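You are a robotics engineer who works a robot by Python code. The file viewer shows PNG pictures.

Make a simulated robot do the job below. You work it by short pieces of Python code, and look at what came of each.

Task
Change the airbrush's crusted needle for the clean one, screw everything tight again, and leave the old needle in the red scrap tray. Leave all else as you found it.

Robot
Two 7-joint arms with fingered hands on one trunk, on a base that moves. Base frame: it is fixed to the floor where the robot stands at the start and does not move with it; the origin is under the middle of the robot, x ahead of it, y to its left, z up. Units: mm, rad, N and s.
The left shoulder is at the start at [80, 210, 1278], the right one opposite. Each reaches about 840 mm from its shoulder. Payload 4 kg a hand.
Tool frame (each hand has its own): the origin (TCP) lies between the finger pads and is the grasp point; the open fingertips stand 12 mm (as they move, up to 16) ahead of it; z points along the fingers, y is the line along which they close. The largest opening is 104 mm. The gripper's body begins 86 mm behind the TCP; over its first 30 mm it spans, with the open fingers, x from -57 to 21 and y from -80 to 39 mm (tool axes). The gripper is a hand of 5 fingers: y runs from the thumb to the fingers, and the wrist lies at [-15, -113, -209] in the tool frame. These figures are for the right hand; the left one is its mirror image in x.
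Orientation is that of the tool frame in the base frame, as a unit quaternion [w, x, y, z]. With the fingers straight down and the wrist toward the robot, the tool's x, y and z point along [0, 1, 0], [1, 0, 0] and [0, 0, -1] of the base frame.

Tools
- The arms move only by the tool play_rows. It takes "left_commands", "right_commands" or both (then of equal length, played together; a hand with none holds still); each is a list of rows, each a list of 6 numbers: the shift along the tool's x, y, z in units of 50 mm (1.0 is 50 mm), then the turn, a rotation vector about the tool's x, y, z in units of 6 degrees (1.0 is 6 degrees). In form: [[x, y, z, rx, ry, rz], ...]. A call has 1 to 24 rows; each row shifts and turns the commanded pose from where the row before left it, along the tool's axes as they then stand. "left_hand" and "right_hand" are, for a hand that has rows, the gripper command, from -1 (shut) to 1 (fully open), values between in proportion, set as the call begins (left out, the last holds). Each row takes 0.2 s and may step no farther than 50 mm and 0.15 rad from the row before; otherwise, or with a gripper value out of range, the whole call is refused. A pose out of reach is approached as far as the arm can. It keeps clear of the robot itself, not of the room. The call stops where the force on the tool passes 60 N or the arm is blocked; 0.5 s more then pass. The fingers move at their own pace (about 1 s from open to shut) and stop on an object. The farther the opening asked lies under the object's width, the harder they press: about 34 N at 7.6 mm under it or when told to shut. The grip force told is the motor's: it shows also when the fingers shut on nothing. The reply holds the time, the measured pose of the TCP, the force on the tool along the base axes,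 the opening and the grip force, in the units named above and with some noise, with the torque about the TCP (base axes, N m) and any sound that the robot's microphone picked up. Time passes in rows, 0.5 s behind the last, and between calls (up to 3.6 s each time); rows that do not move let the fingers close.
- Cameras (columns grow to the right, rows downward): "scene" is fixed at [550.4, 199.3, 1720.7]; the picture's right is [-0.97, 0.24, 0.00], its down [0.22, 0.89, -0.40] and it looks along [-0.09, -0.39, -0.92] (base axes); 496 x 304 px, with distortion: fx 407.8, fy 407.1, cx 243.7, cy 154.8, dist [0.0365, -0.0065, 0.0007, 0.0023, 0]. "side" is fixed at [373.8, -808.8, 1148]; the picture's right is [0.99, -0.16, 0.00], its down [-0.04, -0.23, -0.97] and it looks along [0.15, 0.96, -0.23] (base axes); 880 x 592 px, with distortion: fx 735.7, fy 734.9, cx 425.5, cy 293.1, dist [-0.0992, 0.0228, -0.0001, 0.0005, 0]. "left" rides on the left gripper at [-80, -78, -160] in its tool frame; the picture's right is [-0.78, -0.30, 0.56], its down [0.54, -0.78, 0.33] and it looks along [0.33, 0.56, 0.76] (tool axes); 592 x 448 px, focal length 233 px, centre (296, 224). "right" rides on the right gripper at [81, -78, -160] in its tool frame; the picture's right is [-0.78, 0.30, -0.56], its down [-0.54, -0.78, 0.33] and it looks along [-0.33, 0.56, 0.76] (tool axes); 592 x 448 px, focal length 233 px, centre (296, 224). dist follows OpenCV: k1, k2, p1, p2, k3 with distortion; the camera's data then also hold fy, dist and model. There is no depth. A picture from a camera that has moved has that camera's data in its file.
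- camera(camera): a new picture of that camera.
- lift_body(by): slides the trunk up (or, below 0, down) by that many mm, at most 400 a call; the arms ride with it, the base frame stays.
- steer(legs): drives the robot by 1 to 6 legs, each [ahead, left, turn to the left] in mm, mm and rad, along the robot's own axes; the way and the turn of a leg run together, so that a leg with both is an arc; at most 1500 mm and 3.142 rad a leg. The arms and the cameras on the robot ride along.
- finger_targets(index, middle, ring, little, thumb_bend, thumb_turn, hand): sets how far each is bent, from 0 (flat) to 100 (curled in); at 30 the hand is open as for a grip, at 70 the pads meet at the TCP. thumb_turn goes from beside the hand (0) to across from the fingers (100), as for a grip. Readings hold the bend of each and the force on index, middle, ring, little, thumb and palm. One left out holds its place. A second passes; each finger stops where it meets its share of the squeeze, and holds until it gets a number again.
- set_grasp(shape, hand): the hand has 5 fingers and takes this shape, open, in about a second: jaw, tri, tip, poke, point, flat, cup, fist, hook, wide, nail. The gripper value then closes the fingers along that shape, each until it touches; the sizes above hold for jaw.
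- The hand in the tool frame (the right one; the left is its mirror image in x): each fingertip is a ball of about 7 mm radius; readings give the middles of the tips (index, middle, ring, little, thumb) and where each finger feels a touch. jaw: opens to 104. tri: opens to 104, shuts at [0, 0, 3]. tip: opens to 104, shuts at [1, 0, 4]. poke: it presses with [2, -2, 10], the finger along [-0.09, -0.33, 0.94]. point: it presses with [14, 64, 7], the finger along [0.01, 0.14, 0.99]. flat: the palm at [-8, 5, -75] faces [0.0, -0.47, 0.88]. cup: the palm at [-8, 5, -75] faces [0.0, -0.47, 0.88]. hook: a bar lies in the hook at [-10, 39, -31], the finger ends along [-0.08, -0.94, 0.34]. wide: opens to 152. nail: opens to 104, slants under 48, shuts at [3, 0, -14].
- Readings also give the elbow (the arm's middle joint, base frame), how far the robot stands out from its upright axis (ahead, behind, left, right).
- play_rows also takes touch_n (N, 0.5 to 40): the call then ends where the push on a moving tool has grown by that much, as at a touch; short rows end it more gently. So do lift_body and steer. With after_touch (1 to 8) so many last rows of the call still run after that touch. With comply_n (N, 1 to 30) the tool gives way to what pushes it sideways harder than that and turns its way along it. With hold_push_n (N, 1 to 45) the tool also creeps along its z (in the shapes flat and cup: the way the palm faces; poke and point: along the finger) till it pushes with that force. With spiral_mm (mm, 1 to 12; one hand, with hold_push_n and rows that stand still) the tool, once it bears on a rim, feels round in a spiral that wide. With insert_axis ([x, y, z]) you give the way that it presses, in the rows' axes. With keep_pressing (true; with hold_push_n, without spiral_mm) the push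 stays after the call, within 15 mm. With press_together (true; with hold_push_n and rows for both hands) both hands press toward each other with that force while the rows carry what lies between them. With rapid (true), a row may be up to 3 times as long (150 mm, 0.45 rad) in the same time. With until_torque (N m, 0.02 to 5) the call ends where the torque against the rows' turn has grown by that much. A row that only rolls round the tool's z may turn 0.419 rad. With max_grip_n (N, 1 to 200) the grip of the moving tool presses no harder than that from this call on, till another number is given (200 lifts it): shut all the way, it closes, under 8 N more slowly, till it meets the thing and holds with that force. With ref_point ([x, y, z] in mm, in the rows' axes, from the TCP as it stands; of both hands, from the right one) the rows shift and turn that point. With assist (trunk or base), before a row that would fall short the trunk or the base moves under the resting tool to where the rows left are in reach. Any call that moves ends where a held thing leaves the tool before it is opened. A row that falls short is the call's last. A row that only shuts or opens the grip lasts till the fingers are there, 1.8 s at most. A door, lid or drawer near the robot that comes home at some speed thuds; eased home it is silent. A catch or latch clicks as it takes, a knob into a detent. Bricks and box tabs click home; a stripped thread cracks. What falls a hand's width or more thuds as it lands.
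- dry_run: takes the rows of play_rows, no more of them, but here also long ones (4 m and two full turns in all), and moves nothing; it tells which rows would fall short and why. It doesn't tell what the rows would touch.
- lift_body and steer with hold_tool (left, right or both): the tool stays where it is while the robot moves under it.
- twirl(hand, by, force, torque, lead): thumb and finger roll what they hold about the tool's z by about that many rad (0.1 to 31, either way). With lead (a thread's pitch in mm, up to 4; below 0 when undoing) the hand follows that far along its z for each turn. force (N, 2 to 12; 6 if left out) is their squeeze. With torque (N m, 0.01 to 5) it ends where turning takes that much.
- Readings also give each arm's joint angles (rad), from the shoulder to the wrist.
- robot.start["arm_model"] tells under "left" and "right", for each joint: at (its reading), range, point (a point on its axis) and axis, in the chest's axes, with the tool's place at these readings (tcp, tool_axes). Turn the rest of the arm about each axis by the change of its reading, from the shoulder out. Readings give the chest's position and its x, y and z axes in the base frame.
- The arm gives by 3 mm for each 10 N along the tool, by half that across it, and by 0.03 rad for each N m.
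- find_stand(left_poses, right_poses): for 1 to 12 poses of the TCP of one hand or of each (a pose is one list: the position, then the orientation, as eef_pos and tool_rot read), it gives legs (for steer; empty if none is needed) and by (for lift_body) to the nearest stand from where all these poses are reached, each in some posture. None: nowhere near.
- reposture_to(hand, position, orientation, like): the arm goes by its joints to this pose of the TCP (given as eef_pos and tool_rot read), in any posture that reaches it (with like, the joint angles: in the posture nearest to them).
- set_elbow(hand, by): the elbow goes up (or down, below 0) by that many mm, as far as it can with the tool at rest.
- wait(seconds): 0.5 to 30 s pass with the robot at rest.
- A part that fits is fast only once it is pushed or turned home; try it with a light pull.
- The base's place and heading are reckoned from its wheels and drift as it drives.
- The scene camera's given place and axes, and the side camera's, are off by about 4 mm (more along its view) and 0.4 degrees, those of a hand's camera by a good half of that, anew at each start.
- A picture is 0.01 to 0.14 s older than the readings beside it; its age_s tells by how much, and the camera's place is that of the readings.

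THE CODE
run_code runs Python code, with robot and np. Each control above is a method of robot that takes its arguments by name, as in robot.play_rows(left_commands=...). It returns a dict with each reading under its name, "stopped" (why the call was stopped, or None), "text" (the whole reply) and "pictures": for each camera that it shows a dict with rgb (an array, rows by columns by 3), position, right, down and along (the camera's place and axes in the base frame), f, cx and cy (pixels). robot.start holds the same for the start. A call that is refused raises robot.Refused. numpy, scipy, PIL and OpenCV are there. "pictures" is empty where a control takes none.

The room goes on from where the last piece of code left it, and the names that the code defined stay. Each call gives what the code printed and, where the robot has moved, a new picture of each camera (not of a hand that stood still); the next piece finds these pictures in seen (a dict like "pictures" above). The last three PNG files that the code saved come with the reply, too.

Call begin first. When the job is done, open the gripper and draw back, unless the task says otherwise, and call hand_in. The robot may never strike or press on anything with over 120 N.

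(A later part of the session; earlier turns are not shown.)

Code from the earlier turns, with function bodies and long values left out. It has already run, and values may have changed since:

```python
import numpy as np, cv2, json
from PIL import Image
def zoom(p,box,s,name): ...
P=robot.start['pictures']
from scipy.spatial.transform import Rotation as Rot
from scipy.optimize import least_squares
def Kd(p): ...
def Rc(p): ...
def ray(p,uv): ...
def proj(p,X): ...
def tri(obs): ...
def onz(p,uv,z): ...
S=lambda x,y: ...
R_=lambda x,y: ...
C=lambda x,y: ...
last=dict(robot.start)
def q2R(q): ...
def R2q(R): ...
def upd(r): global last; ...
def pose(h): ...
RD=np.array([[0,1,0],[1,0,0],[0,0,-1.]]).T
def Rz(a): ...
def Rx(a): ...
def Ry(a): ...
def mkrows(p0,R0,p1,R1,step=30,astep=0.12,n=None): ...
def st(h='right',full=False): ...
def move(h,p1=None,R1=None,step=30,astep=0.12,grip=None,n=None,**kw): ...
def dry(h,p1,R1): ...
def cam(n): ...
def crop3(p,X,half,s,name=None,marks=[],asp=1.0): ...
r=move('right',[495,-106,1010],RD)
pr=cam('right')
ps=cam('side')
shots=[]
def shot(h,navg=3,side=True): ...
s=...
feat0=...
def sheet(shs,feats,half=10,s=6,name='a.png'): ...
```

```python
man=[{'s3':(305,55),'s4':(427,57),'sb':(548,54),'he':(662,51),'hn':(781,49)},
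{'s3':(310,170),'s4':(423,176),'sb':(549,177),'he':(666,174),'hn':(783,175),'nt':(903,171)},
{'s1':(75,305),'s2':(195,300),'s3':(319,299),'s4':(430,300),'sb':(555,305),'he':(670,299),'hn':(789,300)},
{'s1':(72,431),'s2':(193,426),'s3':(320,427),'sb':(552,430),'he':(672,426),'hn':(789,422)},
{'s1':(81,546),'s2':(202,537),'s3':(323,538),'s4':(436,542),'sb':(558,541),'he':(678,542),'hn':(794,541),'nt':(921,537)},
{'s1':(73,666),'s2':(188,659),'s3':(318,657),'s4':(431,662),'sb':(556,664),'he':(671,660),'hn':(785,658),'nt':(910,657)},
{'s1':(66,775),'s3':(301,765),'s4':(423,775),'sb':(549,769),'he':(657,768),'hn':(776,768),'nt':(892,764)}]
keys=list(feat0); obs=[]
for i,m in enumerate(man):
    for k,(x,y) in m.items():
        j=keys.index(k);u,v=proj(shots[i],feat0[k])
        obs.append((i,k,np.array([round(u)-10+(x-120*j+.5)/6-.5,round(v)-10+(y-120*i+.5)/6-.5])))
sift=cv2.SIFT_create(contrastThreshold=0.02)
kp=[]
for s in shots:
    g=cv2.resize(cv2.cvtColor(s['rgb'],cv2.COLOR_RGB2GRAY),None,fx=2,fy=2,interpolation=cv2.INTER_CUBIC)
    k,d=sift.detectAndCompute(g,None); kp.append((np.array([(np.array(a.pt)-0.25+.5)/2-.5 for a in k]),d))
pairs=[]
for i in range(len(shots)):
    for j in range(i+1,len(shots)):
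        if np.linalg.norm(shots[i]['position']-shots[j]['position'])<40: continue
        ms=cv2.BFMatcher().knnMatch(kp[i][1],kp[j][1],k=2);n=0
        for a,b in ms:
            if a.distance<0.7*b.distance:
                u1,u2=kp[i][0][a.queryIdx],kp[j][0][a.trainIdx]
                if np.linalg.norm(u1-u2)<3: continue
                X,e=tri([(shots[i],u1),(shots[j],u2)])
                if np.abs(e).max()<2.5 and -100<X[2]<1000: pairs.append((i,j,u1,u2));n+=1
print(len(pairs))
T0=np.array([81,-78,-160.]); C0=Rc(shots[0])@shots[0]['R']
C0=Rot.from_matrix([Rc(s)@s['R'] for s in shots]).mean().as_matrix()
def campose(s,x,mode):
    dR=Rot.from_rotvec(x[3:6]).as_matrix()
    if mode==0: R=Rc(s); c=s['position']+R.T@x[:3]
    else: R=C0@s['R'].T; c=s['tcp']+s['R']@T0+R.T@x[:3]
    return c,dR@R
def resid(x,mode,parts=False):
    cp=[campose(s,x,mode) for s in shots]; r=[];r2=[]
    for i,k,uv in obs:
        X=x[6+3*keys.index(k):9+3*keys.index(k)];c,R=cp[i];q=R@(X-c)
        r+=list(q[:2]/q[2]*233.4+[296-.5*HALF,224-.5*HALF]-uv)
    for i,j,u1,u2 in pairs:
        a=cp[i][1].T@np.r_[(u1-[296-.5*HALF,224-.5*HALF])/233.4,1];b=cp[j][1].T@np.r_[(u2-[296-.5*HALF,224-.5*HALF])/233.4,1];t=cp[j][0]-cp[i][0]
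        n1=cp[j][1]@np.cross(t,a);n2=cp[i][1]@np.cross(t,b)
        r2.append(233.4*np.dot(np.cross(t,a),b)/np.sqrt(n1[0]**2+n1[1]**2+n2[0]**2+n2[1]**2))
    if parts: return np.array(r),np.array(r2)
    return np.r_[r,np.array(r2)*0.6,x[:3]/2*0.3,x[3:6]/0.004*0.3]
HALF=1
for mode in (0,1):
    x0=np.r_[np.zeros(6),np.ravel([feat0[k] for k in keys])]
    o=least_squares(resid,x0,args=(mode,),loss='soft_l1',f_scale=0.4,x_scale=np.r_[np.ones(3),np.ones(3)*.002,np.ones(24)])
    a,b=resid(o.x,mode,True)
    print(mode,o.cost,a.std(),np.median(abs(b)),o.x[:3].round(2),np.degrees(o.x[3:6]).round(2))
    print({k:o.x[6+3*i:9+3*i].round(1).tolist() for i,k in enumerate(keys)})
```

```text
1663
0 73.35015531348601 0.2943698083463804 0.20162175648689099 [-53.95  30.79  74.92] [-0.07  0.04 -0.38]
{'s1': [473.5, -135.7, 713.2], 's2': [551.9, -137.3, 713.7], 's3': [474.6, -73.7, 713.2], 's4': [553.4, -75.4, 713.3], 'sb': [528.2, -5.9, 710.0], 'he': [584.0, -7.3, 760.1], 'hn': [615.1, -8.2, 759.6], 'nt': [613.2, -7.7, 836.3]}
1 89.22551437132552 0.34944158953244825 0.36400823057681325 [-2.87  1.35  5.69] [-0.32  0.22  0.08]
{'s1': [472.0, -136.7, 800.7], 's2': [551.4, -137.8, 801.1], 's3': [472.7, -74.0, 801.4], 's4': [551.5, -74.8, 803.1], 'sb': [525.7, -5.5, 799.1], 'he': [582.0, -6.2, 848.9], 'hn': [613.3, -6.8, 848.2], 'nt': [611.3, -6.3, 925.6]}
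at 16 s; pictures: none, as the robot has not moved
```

```python
def resid2(x,mode):
    a,b=resid(x,mode,True)
    rob=lambda r:np.sign(r)*np.sqrt(2*(np.sqrt(1+(r/0.4)**2)-1))*0.4
    return np.r_[rob(a),rob(b)*0.3,x[:3]/1.5*0.5,x[3:6]/0.004*0.3, (C0.T@x[:3])[2]*3]
for mode in (1,0):
    x0=np.r_[np.zeros(6),np.ravel([feat0[k] for k in keys])]
    o=least_squares(resid2,x0,args=(mode,),x_scale=np.r_[np.ones(3),np.ones(3)*.002,np.ones(24)])
    a,b=resid(o.x,mode,True)
    print(mode,o.cost,a.std(),np.median(abs(b)),(C0.T@o.x[:3]).round(2),np.degrees(o.x[3:6]).round(2))
    print({k:o.x[6+3*i:9+3*i].round(1).tolist() for i,k in enumerate(keys)})
XR=o.x[:6].copy(); F={k:o.x[6+3*i:9+3*i].copy() for i,k in enumerate(keys)}
def fix(p,x):
    d=dict(p);R=Rc(p); d['position']=p['position']+R.T@x[:3]; R=Rot.from_rotvec(x[3:6]).as_matrix()@R
    d['right'],d['down'],d['along']=R; d['cx']=p['cx']-.5; d['cy']=p['cy']-.5
    return d
def circ(a,box,s,p,X,rad,col=(0,255,0)):
    m=(proj(p,X)-box[:2]+.5)*s; dep=(np.array(X)-p['position'])@p['along']
    cv2.circle(a,(int(m[0]*16),int(m[1]*16)),int(rad*p['f']/dep*s*16),col,1,cv2.LINE_AA,4)
s=fix(shots[6],XR)
a,box=crop3(s,s['tcp'],55,8)
for t in (0,4): circ(a,box,8,s,s['tcp']+s['R']@s['tips'][t],7)
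Image.fromarray(a).save('a.png')
rows=[]
for sh in (shots[0],shots[1],shots[5],shots[6]):
    a,box=crop3(sh['side'],sh['tcp'],50,5,asp=0.5)
    for t in (0,4): circ(a,box,5,sh['side'],sh['tcp']+sh['R']@sh['tips'][t],7)
    rows.append(a[:245,:495])
Image.fromarray(np.vstack([np.hstack(rows[:2]),np.hstack(rows[2:])])).save('b.png')
```

```text
1 20.388757849418482 0.32142050815455914 0.407730999501902 [0.08 0.98 0.  ] [-0.27  0.12 -0.02]
{'s1': [471.8, -136.6, 806.8], 's2': [551.3, -137.8, 807.2], 's3': [472.7, -73.9, 807.5], 's4': [551.5, -74.8, 809.5], 'sb': [525.8, -5.4, 805.4], 'he': [582.1, -6.3, 855.4], 'hn': [613.3, -7.0, 854.9], 'nt': [611.1, -6.4, 932.4]}
0 21.15207965137332 0.43267983704273644 0.33966124531538316 [0.07 1.71 0.01] [-0.09  0.11 -0.29]
{'s1': [473.3, -135.7, 810.9], 's2': [551.2, -137.3, 813.0], 's3': [474.3, -73.7, 810.3], 's4': [553.5, -75.4, 809.6], 'sb': [527.8, -5.8, 807.0], 'he': [583.8, -7.1, 856.9], 'hn': [614.9, -7.9, 856.5], 'nt': [613.2, -7.3, 933.5]}
None box (235, 217, 345, 327) s 8
None box (381, 239, 481, 289) s 5
None box (384, 219, 484, 269) s 5
None box (493, 231, 593, 281) s 5
None box (418, 225, 518, 275) s 5
at 16 s; pictures: a.png, b.png
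```

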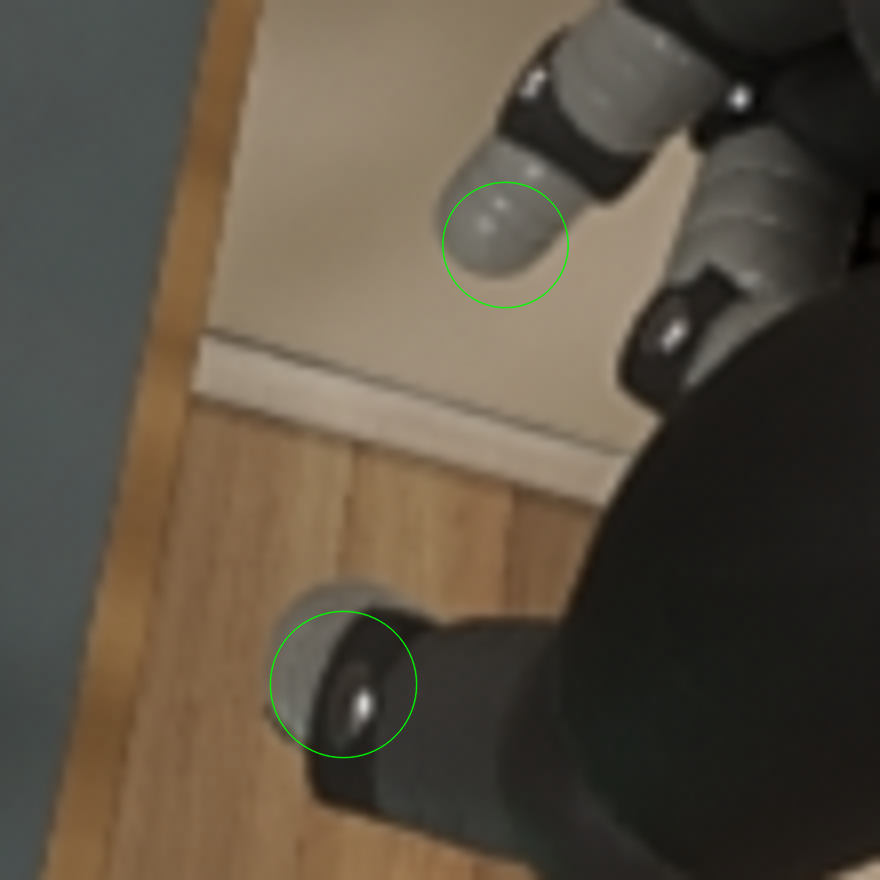

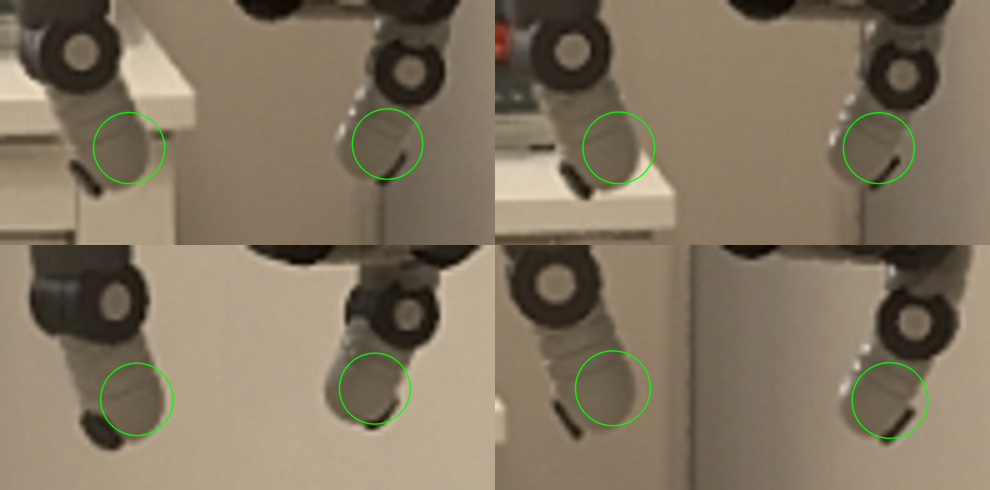

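```python
move('right',[498,-105,1020],RD); st()
r=move('right',[498,-105,990],RD,step=15); st()
r=move('right',[498,-105,962],RD,step=7,touch_n=4); st(full=True)
s=shot('right');shots.append(s)
crop3(s,[498,-105,962],55,8,'a.png')
crop3(s['side'],[498,-105,962],55,8,'b.png');
```

```text
right t 17.1 p [ 498.2 -106.8 1019.9] zax [-0.004  0.001 -1.   ] yax [ 1.     0.007 -0.004] F [-0.2, -0.4, 0.3] T [0.02, -0.01, 0.0] open 33.6 grip 0.1 stop None
right t 17.8 p [ 499.4 -103.5  990.1] zax [ 0.003 -0.    -1.   ] yax [ 1.    -0.003  0.003] F [-1.1, -0.2, -0.8] T [-0.01, -0.02, -0.01] open 33.6 grip 0.0 stop None
right t 19.5 p [ 497.2 -105.5  961.2] zax [ 0.003 -0.    -1.   ] yax [ 1.    -0.003  0.003] F [-0.7, 0.7, -0.5] T [0.02, 0.0, 0.0] open 33.6 grip 0.3 stop None
  tips [[-0.3, 26.1, 3.9], [-8.7, -4.3, -47.0], [-24.8, -6.9, -55.8], [-36.0, -8.7, -61.5], [1.1, -25.5, 3.0]] ff [0.0, 0.0, 0.0, 0.0, 0.0, 0.0] bend [55.0, 93.0, 95.0, 96.0, 57.0, 100.0] j [-0.531, 0.332, 0.284, 1.841, -0.232, -1.518, 0.168]
a.png box (236, 212, 346, 322) s 8
b.png box (381, 256, 491, 366) s 8
at 20 s; pictures: scene, right, side, a.png, b.png
```

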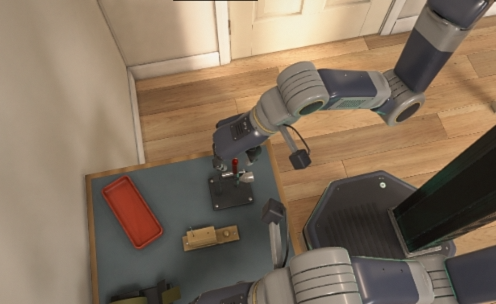

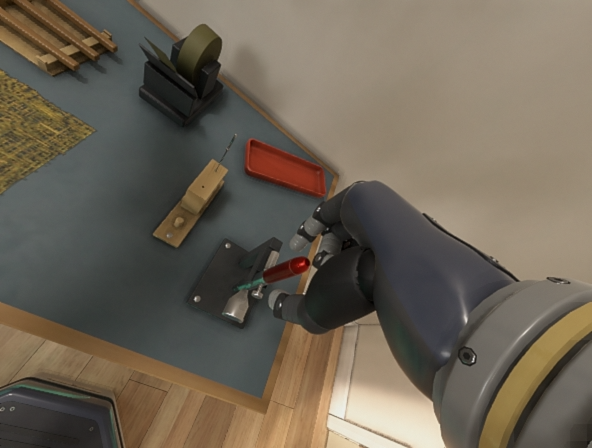

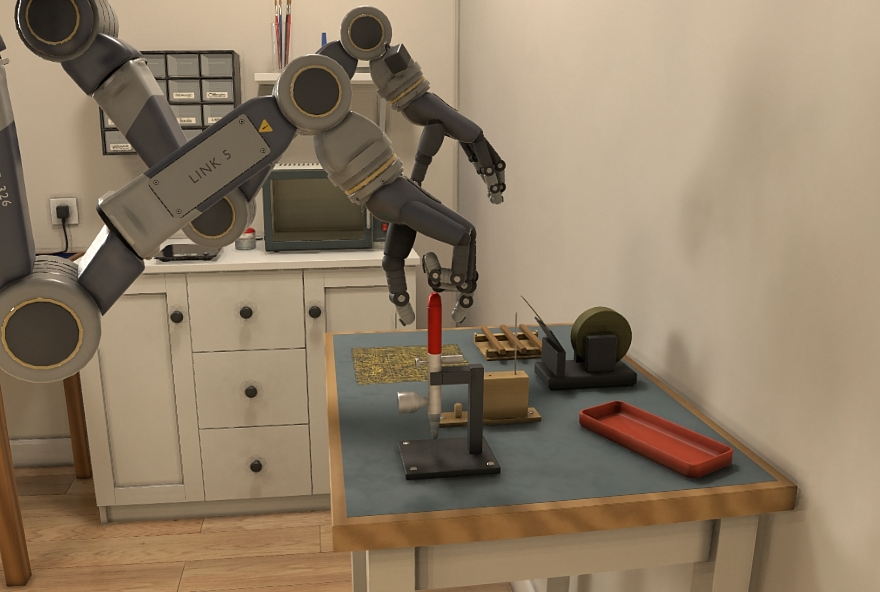

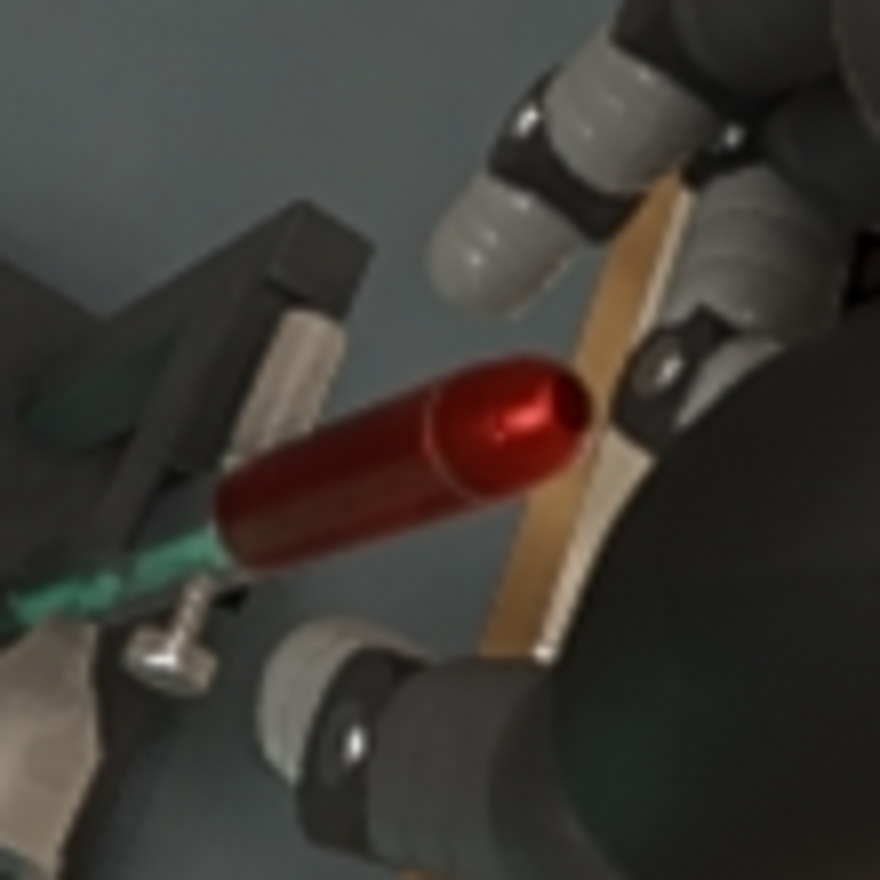

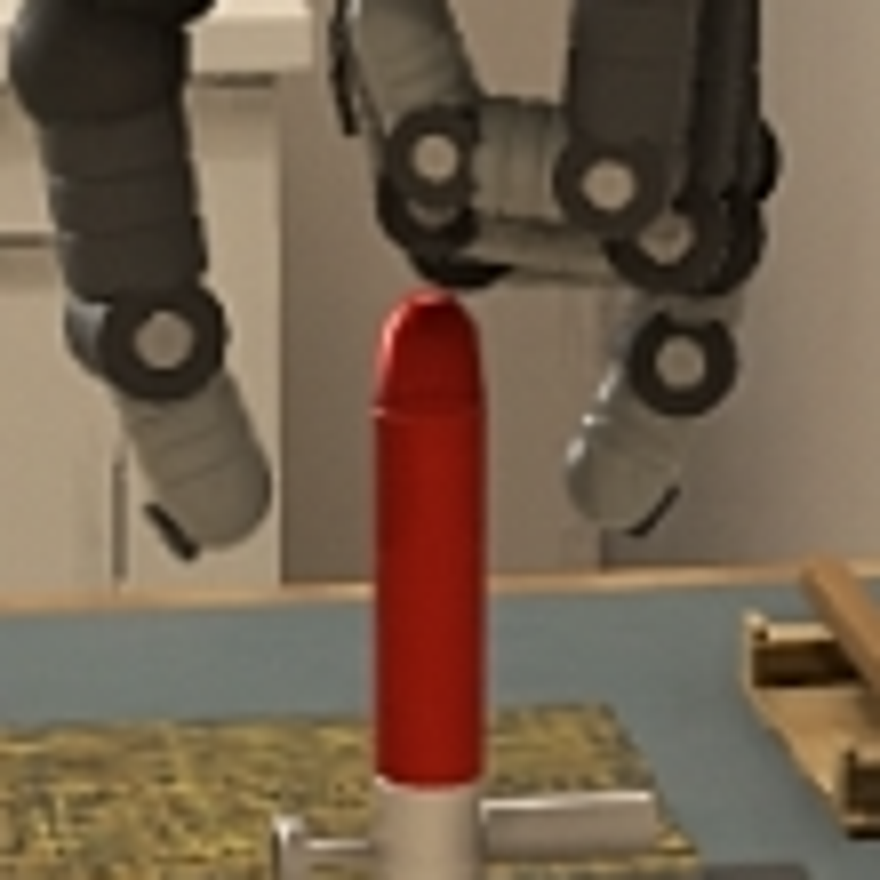

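```python
def nudge(h,d,n=1,**kw):
    p,R=pose(h); return move(h,p+np.array(d,float),R,n=n,**kw)
def meanpose(h,n=3):
    ps=[]
    for i in range(n):
        upd(robot.wait(seconds=0.5)); ps.append(last[h+'_eef_pos'])
    return np.mean(ps,0).round(2),np.std(ps,0).round(2)
print(meanpose('right'))
nudge('right',[1.3,-0.9,2.5]); st(); print(meanpose('right'))
r=upd(robot.play_rows(right_commands=[[0]*6]*8,right_hand=-1,max_grip_n=5)); st(full=True); print(r['text'])
s=shot('right')
crop3(s,[498,-105,962],55,8,'a.png')
crop3(s['side'],[498,-105,962],55,8,'b.png');
```

```text
(array([ 497.27, -105.9 ,  962.3 ]), array([0.05, 0.  , 0.  ]))
right t 22.0 p [ 498.3 -106.5  965.5] zax [ 0.006 -0.    -1.   ] yax [ 1.    -0.003  0.006] F [-0.9, 0.4, -0.1] T [0.01, -0.02, 0.02] open 33.6 grip 0.1 stop None
(array([ 498.1 , -106.6 ,  965.17]), array([0.  , 0.  , 0.05]))
right t 26.1 p [ 499.5 -105.3  964.2] zax [ 0.003 -0.    -1.   ] yax [ 1.    -0.003  0.003] F [2.3, 1.0, -0.3] T [0.01, -0.02, 0.0] open 9.8 grip 5.0 stop None
  tips [[0.9, 12.4, 3.9], [-9.4, -2.7, -56.4], [-25.7, -5.2, -63.8], [-36.4, -5.9, -69.7], [0.5, -11.9, 3.0]] ff [5.9, 0.0, 0.1, 0.0, 4.5, 0.0] bend [65.0, 99.0, 100.0, 100.0, 66.0, 100.0] j [-0.525, 0.339, 0.286, 1.845, -0.23, -1.525, 0.161]
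time: 26.1
left_eef_pos: [572.9, 158.3, 1049.5]
left_tool_rot: [-0.001, 0.707, 0.707, -0.001]
left_contact_force: [0.3, -0.6, 0.3]
left_mean force: [0.02, -0.14, -0.15]
left_torque: [-0.04, 0.0, 0.01]
left_opening: 103.8
left_grasp_force: 0.1
left_shape: jaw
left_bend: [30.0, 30.0, 30.0, 30.0, 30.0, 97.0]
left_finger forces: [0.0, 0.0, 0.1, 0.0, 0.0, 0.0]
left_fingertips: [[-5.4, 58.2, 3.2], [10.3, 58.8, 4.2], [28.0, 60.6, -0.1], [42.7, 57.1, -18.7], [-0.4, -59.3, 1.8]]
left_joint angles: [-0.068, 0.698, -0.042, 1.651, -0.038, -1.705, 0.089]
left_elbow: [256.4, 199.3, 1035.8]
right_eef_pos: [499.5, -105.3, 964.2]
right_tool_rot: [0.001, 0.708, 0.706, 0.001]
right_contact_force: [2.3, 1.0, -0.3]
right_mean force: [0.94, 0.29, 0.23]
right_torque: [0.01, -0.02, 0.0]
right_opening: 9.8
right_grasp_force: 5.0
right_shape: tip
right_bend: [65.0, 99.0, 100.0, 100.0, 66.0, 100.0]
right_finger forces: [5.9, 0.0, 0.1, 0.0, 4.5, 0.0]
right_fingertips: [[0.9, 12.4, 3.9], [-9.4, -2.7, -56.4], [-25.7, -5.2, -63.8], [-36.4, -5.9, -69.7], [0.5, -11.9, 3.0]]
right_touch: [[-1.6, 7.7, 3.5], -, -, -, [-0.6, -7.3, 3.2]]
right_joint angles: [-0.525, 0.339, 0.286, 1.845, -0.23, -1.525, 0.161]
right_elbow: [147.7, -163.6, 990.2]
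right joints allow a turn about the tool's z of: [3.142, -3.665]
trunk travel left (down, up): [-653.0, 187.0]
robot x, y, heading: [1.7, -0.9, 0.004]
stands out: [648.0, 270.0, 279.0, 298.0]
chest position: [3.0, 1.1, 1278.1]
chest axes: [[1.0, 0.0, -0.0029], [0.0, 1.0, -0.0003], [0.0029, 0.0003, 1.0]]
a.png box (232, 213, 342, 323) s 8
b.png box (381, 256, 491, 366) s 8
at 27 s; pictures: scene, right, side, a.png, b.png
```

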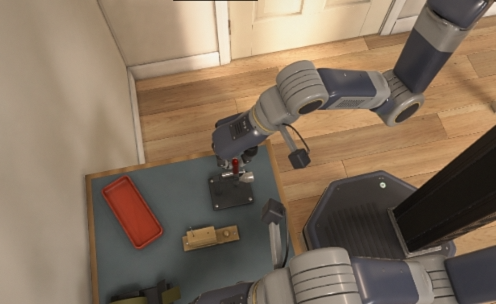

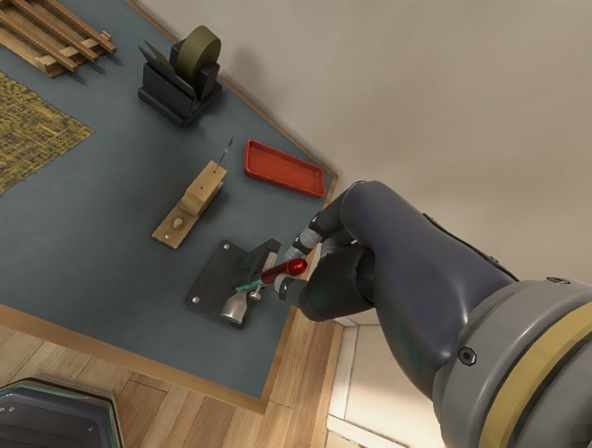

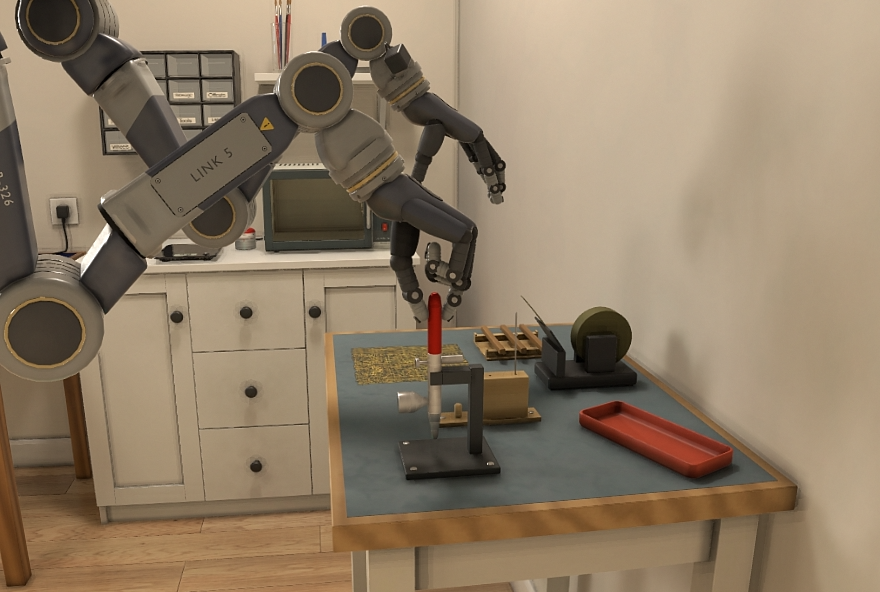

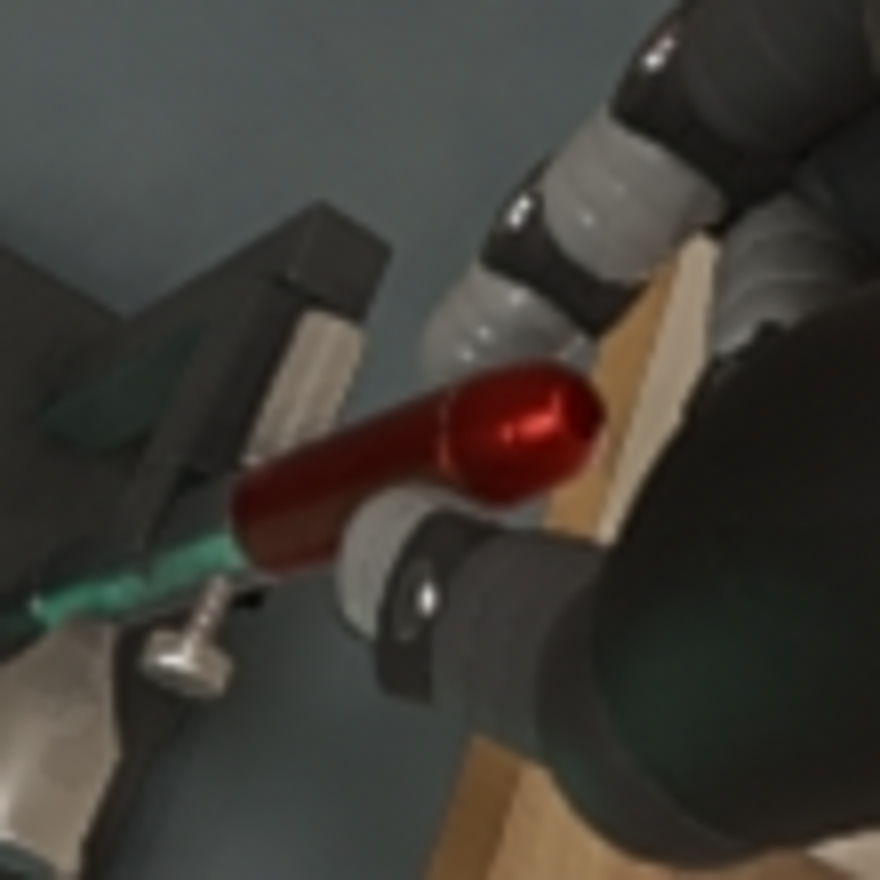

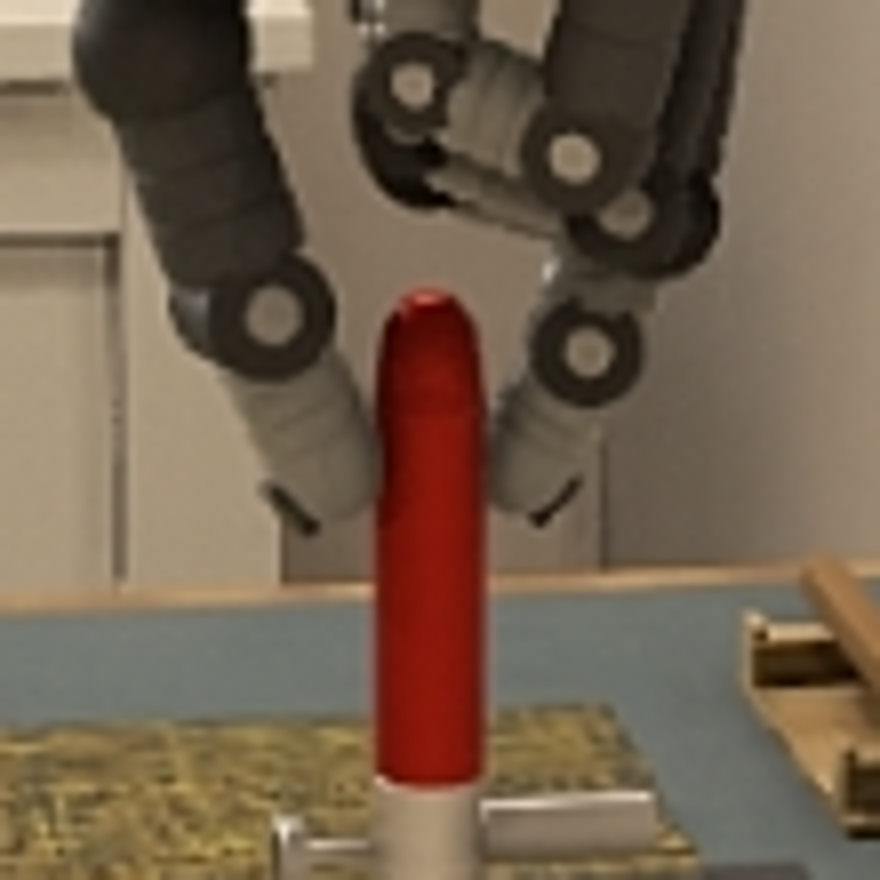

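```python
cmd={'right':[np.array([498.7,-105.9,964.7]),RD.copy()],'left':[np.array([571.6,159.1,1049.1]),RD.copy()]}
def go(h,p1=None,R1=None,step=30,astep=0.12,grip=None,n=None,pad=0,**kw):
    p0,R0=cmd[h]
    p1=p0 if p1 is None else np.array(p1,float); R1=R0 if R1 is None else R1
    rows=mkrows(p0,R0,p1,R1,step,astep,n)+[[0]*6]*pad
    for i in range(0,len(rows),24):
        a={h+'_commands':rows[i:i+24]}
        if grip is not None: a[h+'_hand']=grip
        r=upd(robot.play_rows(**a,**kw))
        if r['stopped']:
            print('STOP',r['stopped']); cmd[h]=list(pose(h)); return r
    cmd[h]=[p1.copy(),R1.copy()]
    return r
def by(h,d,**kw): return go(h,cmd[h][0]+np.array(d,float),**kw)
def gv(mm): return mm/52-1
def extra(r):
    std=('time','eef_pos','tool_rot','contact_force','_torque','opening','grasp_force','shape','bend','finger forces','fingertips','joint angles','elbow','trunk travel','robot x','stands out','chest','joints allow','left_mean')
    print('\n'.join(l for l in r['text'].split('\n') if not any(k in l.split(':')[0] for k in std)))
go('right',grip=gv(18),n=3)
by('right',[0,-0.9,0]); 
r=go('right',grip=-1,n=6,max_grip_n=8); st(full=True); extra(r)
r=upd(robot.twirl(hand='right',by=-6.28,force=8,lead=-1.0)); st(full=True); extra(r)
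s=shot('right')
crop3(s,[498,-105,962],55,8,'a.png')
crop3(s['side'],[498,-105,950],55,8,'b.png');
```

```text
right t 31.1 p [ 499.1 -105.7  964.7] zax [ 0.003 -0.    -1.   ] yax [ 1.    -0.003  0.003] F [0.5, 1.3, -0.6] T [0.02, 0.0, 0.0] open 9.8 grip 4.5 stop None
  tips [[1.0, 12.8, 4.0], [-7.4, -3.3, -55.4], [-24.9, -6.3, -62.6], [-35.5, -6.3, -68.3], [-0.2, -12.2, 3.1]] ff [4.5, 0.1, 0.0, 0.0, 4.2, 0.0] bend [65.0, 98.0, 100.0, 100.0, 67.0, 100.0] j [-0.525, 0.339, 0.286, 1.845, -0.23, -1.525, 0.159]
right_mean force: [0.38, 0.73, 0.2]
right_touch: [[-0.5, 7.6, 4.4], -, -, -, [1.0, -5.8, 3.7]]
right t 68.4 p [ 499.5 -117.7  967.7] zax [ 0. -0. -1.] yax [-0.825 -0.566  0.   ] F [2.2, -1.6, 0.9] T [0.02, 0.04, -0.02] open 0.0 grip 7.8 stop the grip shut on nothing
  tips [[2.0, 0.0, 3.7], [-9.6, -2.7, -56.3], [-24.9, -6.3, -62.6], [-35.5, -6.3, -68.3], [1.4, -7.6, 3.3]] ff [0.1, 0.0, 0.0, 0.0, 0.0, 0.0] bend [71.0, 99.0, 100.0, 100.0, 70.0, 100.0] j [0.075, 1.431, -1.709, 0.794, 1.649, -2.011, -3.005]
right_mean force: [2.19, -0.9, 0.04]
fingers rolled: -4.887
strokes: 6
stopped: the grip shut on nothing
a.png box (243, 224, 353, 334) s 8
b.png box (381, 267, 491, 377) s 8
at 69 s; pictures: scene, right, side, a.png, b.png
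```

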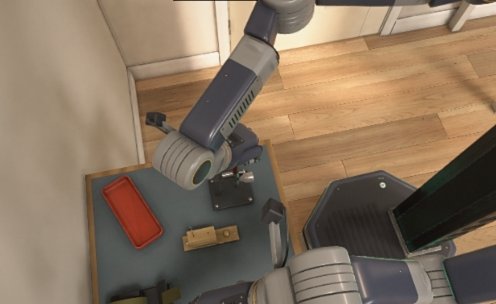

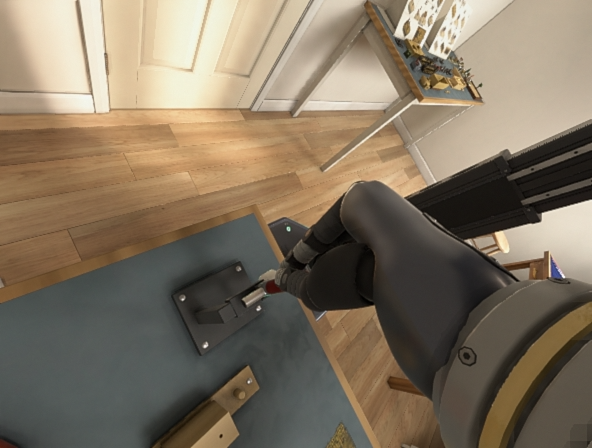

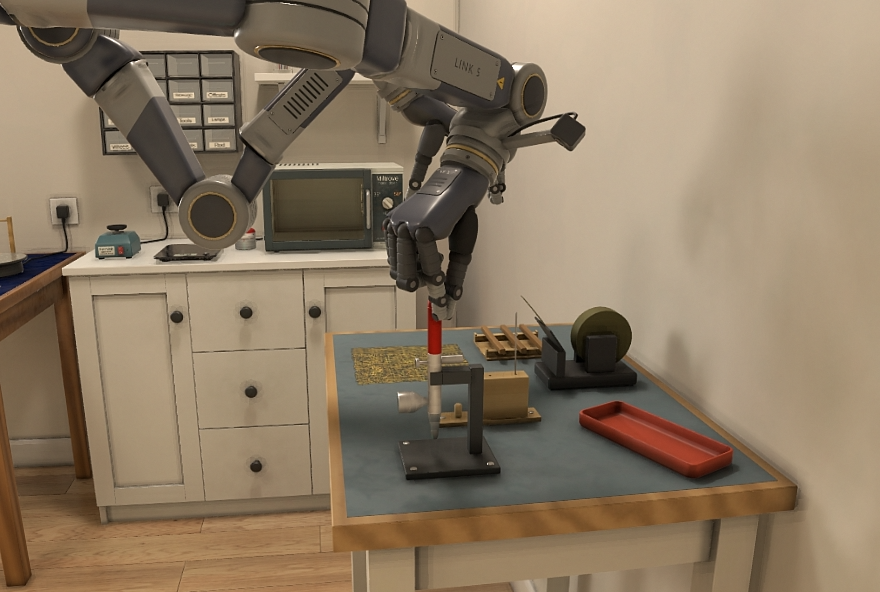

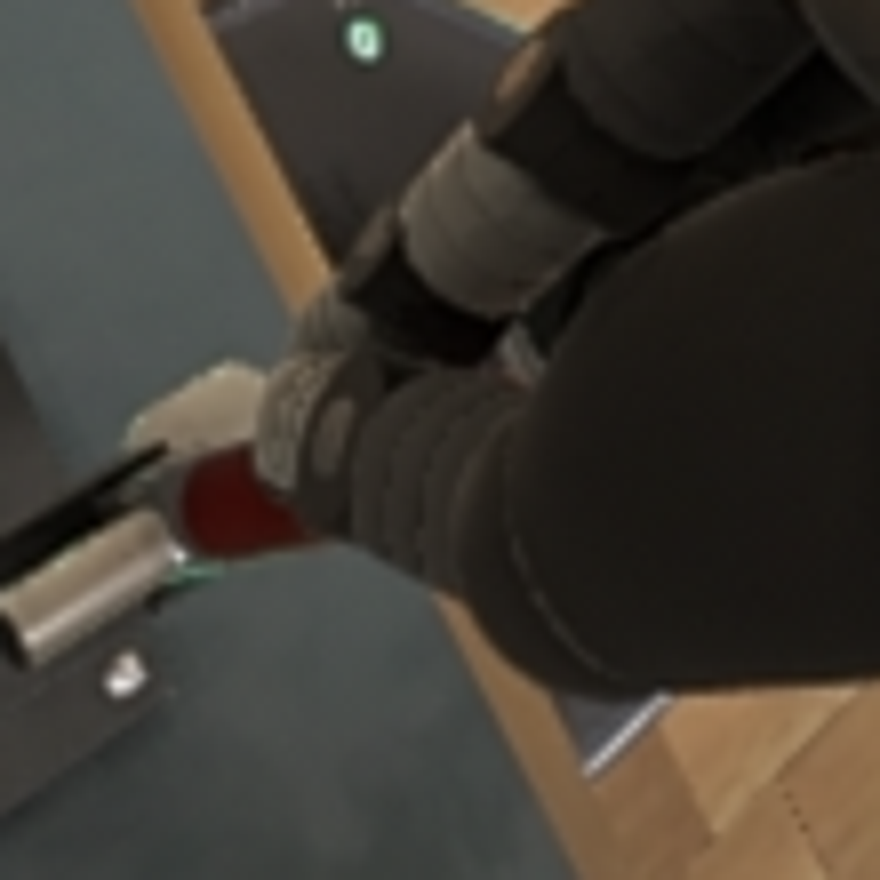

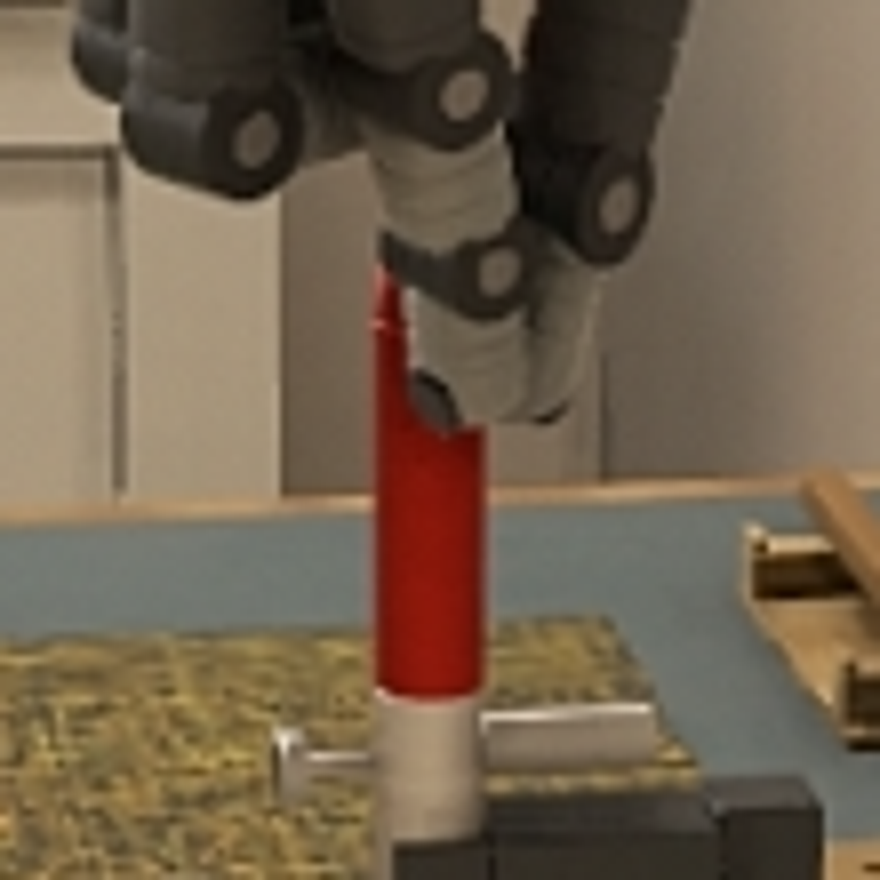

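```python
print(r['text'])
r=upd(robot.lift_body(by=60,touch_n=10)); st(full=True); extra(r)
p,R=pose('right'); print(np.degrees(np.arctan2(R[1,1],R[0,1])))
rows=[[0,0,0,0,0,214.4/24/6]]*24
print(robot.dry_run(right_commands=rows)['text'])
```

```text
time: 68.4
left_eef_pos: [571.4, 157.9, 1047.3]
left_tool_rot: [-0.001, 0.707, 0.707, -0.001]
left_contact_force: [0.5, 0.5, 1.0]
left_mean force: [-0.01, 0.17, 0.17]
left_torque: [0.0, 0.03, 0.03]
left_opening: 103.8
left_grasp_force: 0.0
left_shape: jaw
left_bend: [30.0, 30.0, 30.0, 30.0, 30.0, 97.0]
left_finger forces: [0.1, 0.0, 0.1, 0.1, 0.1, 0.1]
left_fingertips: [[-5.4, 58.2, 3.2], [10.3, 58.8, 4.2], [28.0, 60.6, -0.1], [42.7, 57.1, -18.7], [-0.4, -59.3, 1.8]]
left_joint angles: [-0.068, 0.7, -0.042, 1.656, -0.038, -1.71, 0.089]
left_elbow: [258.6, 202.7, 1036.6]
right_eef_pos: [499.5, -117.7, 967.7]
right_tool_rot: [0.0, 0.885, -0.466, 0.0]
right_contact_force: [2.2, -1.6, 0.9]
right_mean force: [2.19, -0.9, 0.04]
right_torque: [0.02, 0.04, -0.02]
right_opening: 0.0
right_grasp_force: 7.8
right_shape: tip
right_bend: [71.0, 99.0, 100.0, 100.0, 70.0, 100.0]
right_finger forces: [0.1, 0.0, 0.0, 0.0, 0.0, 0.0]
right_fingertips: [[2.0, 0.0, 3.7], [-9.6, -2.7, -56.3], [-24.9, -6.3, -62.6], [-35.5, -6.3, -68.3], [1.4, -7.6, 3.3]]
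right_joint angles: [0.075, 1.431, -1.709, 0.794, 1.649, -2.011, -3.005]
right_elbow: [376.8, -253.1, 1237.1]
trunk travel left (down, up): [-653.0, 187.0]
robot x, y, heading: [1.7, -0.9, 0.004]
stands out: [648.0, 270.0, 278.0, 322.0]
chest position: [5.2, -0.6, 1275.4]
chest axes: [[1.0, 0.0, -0.0035], [0.0, 1.0, 0.0003], [0.0035, -0.0003, 1.0]]
fingers rolled: -4.887
strokes: 6
stopped: the grip shut on nothing
right t 70.0 p [ 501.4 -119.2  969.7] zax [ 0. -0. -1.] yax [-0.824 -0.567  0.   ] F [1.1, -1.7, 1.0] T [-0.01, 0.0, -0.01] open 0.0 grip 7.8 stop the held thing left the tool; the commanded pose is now the measured one
  tips [[1.7, 2.2, 3.8], [-9.5, -4.4, -50.6], [-25.1, -6.8, -59.0], [-36.0, -7.9, -65.3], [0.9, -5.6, 2.8]] ff [0.0, 0.1, 0.0, 0.1, 0.1, 0.0] bend [70.0, 95.0, 97.0, 98.0, 70.0, 100.0] j [0.077, 1.419, -1.693, 0.792, 1.628, -2.014, -3.007]
stopped: the held thing left the tool; the commanded pose is now the measured one
-145.43700325636672
every row is in reach
right fingertips at the last pose, as now bent (base frame): [[499.0, -114.0, 966.0], [496.0, -127.0, 1021.0], [493.0, -144.0, 1029.0], [493.0, -155.0, 1035.0], [493.0, -117.0, 966.0]]
at 70 s; pictures: scene, side
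```

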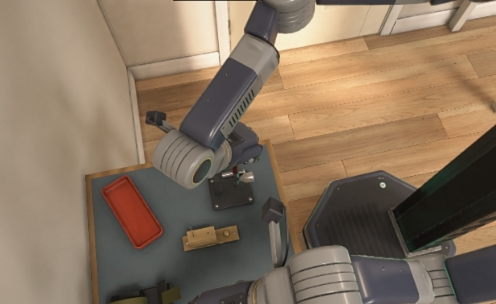

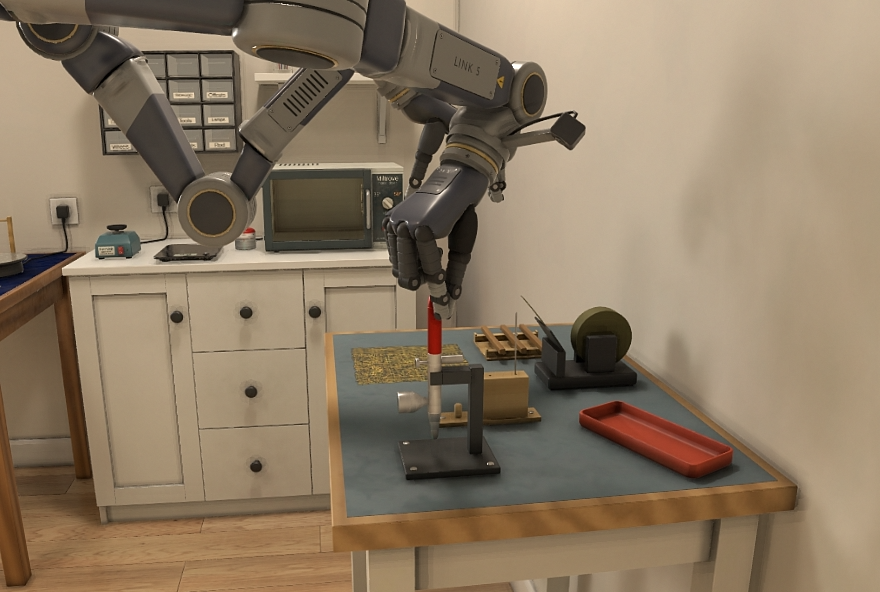

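```python
r=upd(robot.lift_body(by=58,touch_n=10)); st(full=True); extra(r)
p,R=pose('right')
if p[2]>1010:
    rows=[[0,0,0,0,0,214.56/24/6]]*24
    t=robot.dry_run(right_commands=rows)['text']; print(t)
    if t.startswith('every'):
        r=upd(robot.play_rows(right_commands=rows)); st(full=True); extra(r); print(last['right_elbow'],last['chest position'])
```

```text
right t 74.9 p [ 500.5 -117.  1026.9] zax [ 0. -0. -1.] yax [-0.824 -0.567  0.   ] F [-1.0, -0.3, -0.2] T [-0.02, -0.03, 0.02] open 0.0 grip 7.4 stop None
  tips [[1.7, 2.2, 3.8], [-9.1, -3.3, -47.4], [-25.6, -6.8, -55.4], [-36.3, -8.1, -62.5], [0.0, -7.5, 3.2]] ff [0.1, 0.1, 0.0, 0.0, 0.0, 0.1] bend [70.0, 93.0, 95.0, 96.0, 70.0, 100.0] j [0.079, 1.422, -1.698, 0.796, 1.635, -2.012, -3.005]

every row is in reach
right fingertips at the last pose, as now bent (base frame): [[502.0, -116.0, 1023.0], [496.0, -127.0, 1075.0], [493.0, -143.0, 1083.0], [492.0, -155.0, 1089.0], [492.0, -118.0, 1024.0]]
right t 80.5 p [ 500.9 -116.8 1027.1] zax [ 0.001  0.004 -1.   ] yax [ 1.    -0.004  0.001] F [0.1, 0.5, 0.7] T [0.0, -0.01, 0.02] open 0.0 grip 7.7 stop None
  tips [[3.4, 2.7, 3.4], [-8.9, -2.8, -57.1], [-25.5, -5.8, -64.7], [-35.7, -6.4, -68.3], [-1.5, -5.6, 3.4]] ff [0.0, 0.1, 0.0, 0.1, 0.0, 0.0] bend [70.0, 100.0, 100.0, 100.0, 70.0, 100.0] j [0.747, 1.084, -1.604, 1.854, 0.513, -1.374, 1.124]

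[263.7, -403.2, 1198.2] [3.6, 0.5, 1337.1]
at 81 s; pictures: scene, right, left, side
```

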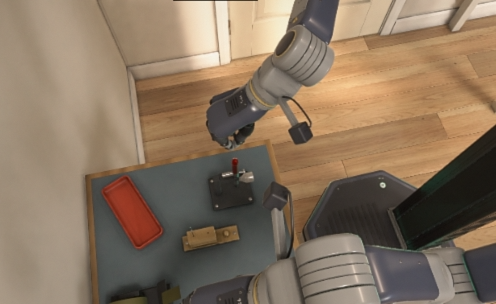

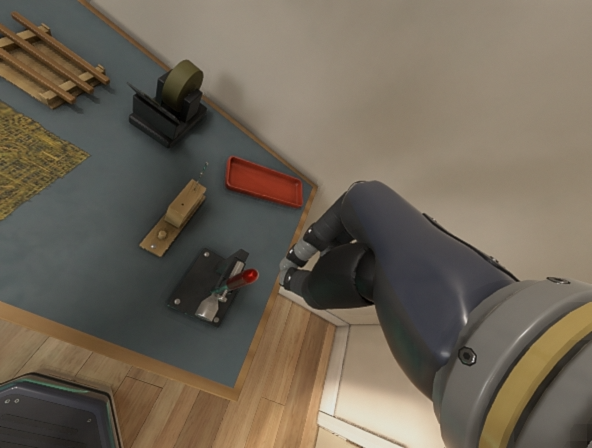

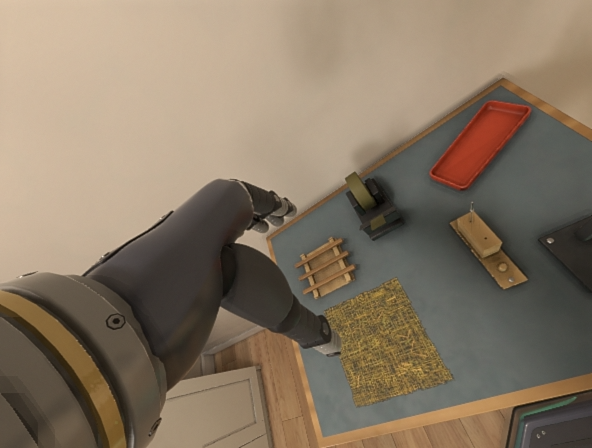

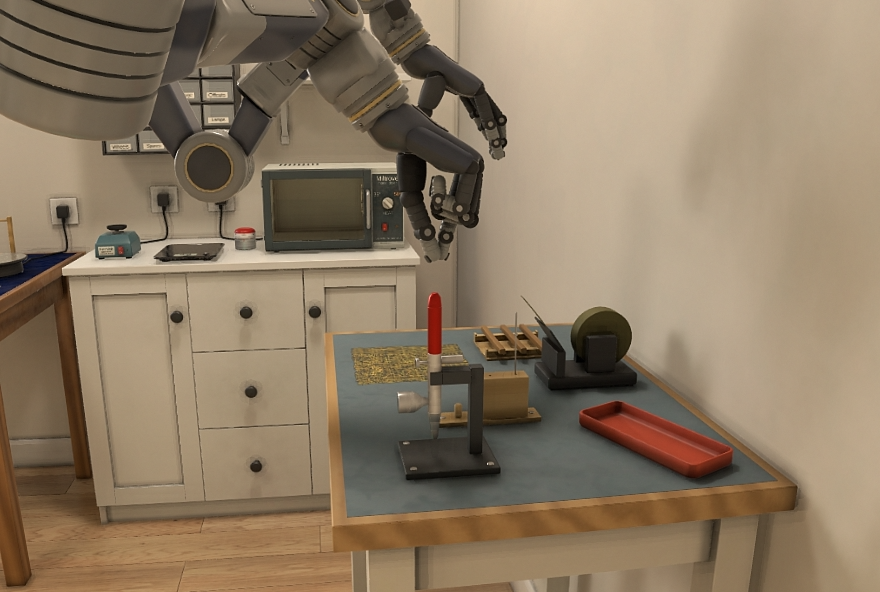

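```python
def avg(n,k=6):
    ims=[cam(n) for i in range(k)]
    d=dict(ims[-1]); d['f32']=np.mean([i['rgb'].astype(float) for i in ims],0); d['rgb']=d['f32'].round().astype(np.uint8); return d
def capedges(p):
    a=p['f32'] if 'f32' in p else p['rgb'].astype(float)
    col=a[:,432:438]; red=(col[...,0]-col[...,1]).mean(1); g=col[...,1].mean(1)
    print('bottom g',g[347:359].round(0),'top g',g[286:297].round(0))
capedges(P['side']);capedges(shots[1]['side']);capedges(shots[6]['side'])
sd=avg('side');capedges(sd)
p,R=pose('right'); cmd['right']=[np.array([500.8,-117,1027.]),R]
go('right',[498.9,-106.2,1020],RD,grip=gv(30)); st(full=True)
for yaw in (-40,-20,90,120):
    print(yaw,dry('right',[498.9,-106.2,965],Rz(yaw)@RD).split('\n')[0])
```

```text
bottom g [ 23.  22.  23.  22.  23.  22.  22.  87. 146. 144. 144. 144.] top g [115. 115. 115. 114. 113. 111.  88.  72.  20.  18.  19.]
bottom g [ 23.  23.  23.  23.  23.  23.  22.  87. 148. 144. 145. 144.] top g [116. 116. 116. 116. 114. 113.  89.  73.  20.  20.  19.]
bottom g [ 23.  22.  23.  22.  23.  23.  22.  87. 148. 146. 146. 144.] top g [117. 116. 116. 115. 114. 112.  88.  72.  20.  19.  18.]
bottom g [ 23.  23.  23.  23.  23.  23.  22.  87. 147. 144. 145. 145.] top g [116. 117. 116. 115. 115. 113.  89.  66.  20.  19.  19.]
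right t 82.0 p [ 497.7 -107.2 1020.6] zax [-0.     0.003 -1.   ] yax [1.    0.003 0.   ] F [-0.5, 0.1, 0.0] T [-0.02, 0.01, -0.02] open 21.6 grip 0.1 stop None
  tips [[1.3, 18.5, 3.8], [-8.1, -3.8, -48.4], [-25.3, -6.5, -55.5], [-36.0, -8.1, -62.1], [-0.4, -20.4, 3.4]] ff [0.0, 0.0, 0.0, 0.0, 0.0, 0.0] bend [60.0, 93.0, 96.0, 97.0, 62.0, 100.0] j [0.716, 1.065, -1.613, 1.841, 0.487, -1.375, 1.143]
-40 every row is in reach
-20 every row is in reach
90 every row is in reach
120 every row is in reach
at 82 s; pictures: scene, right, side
```

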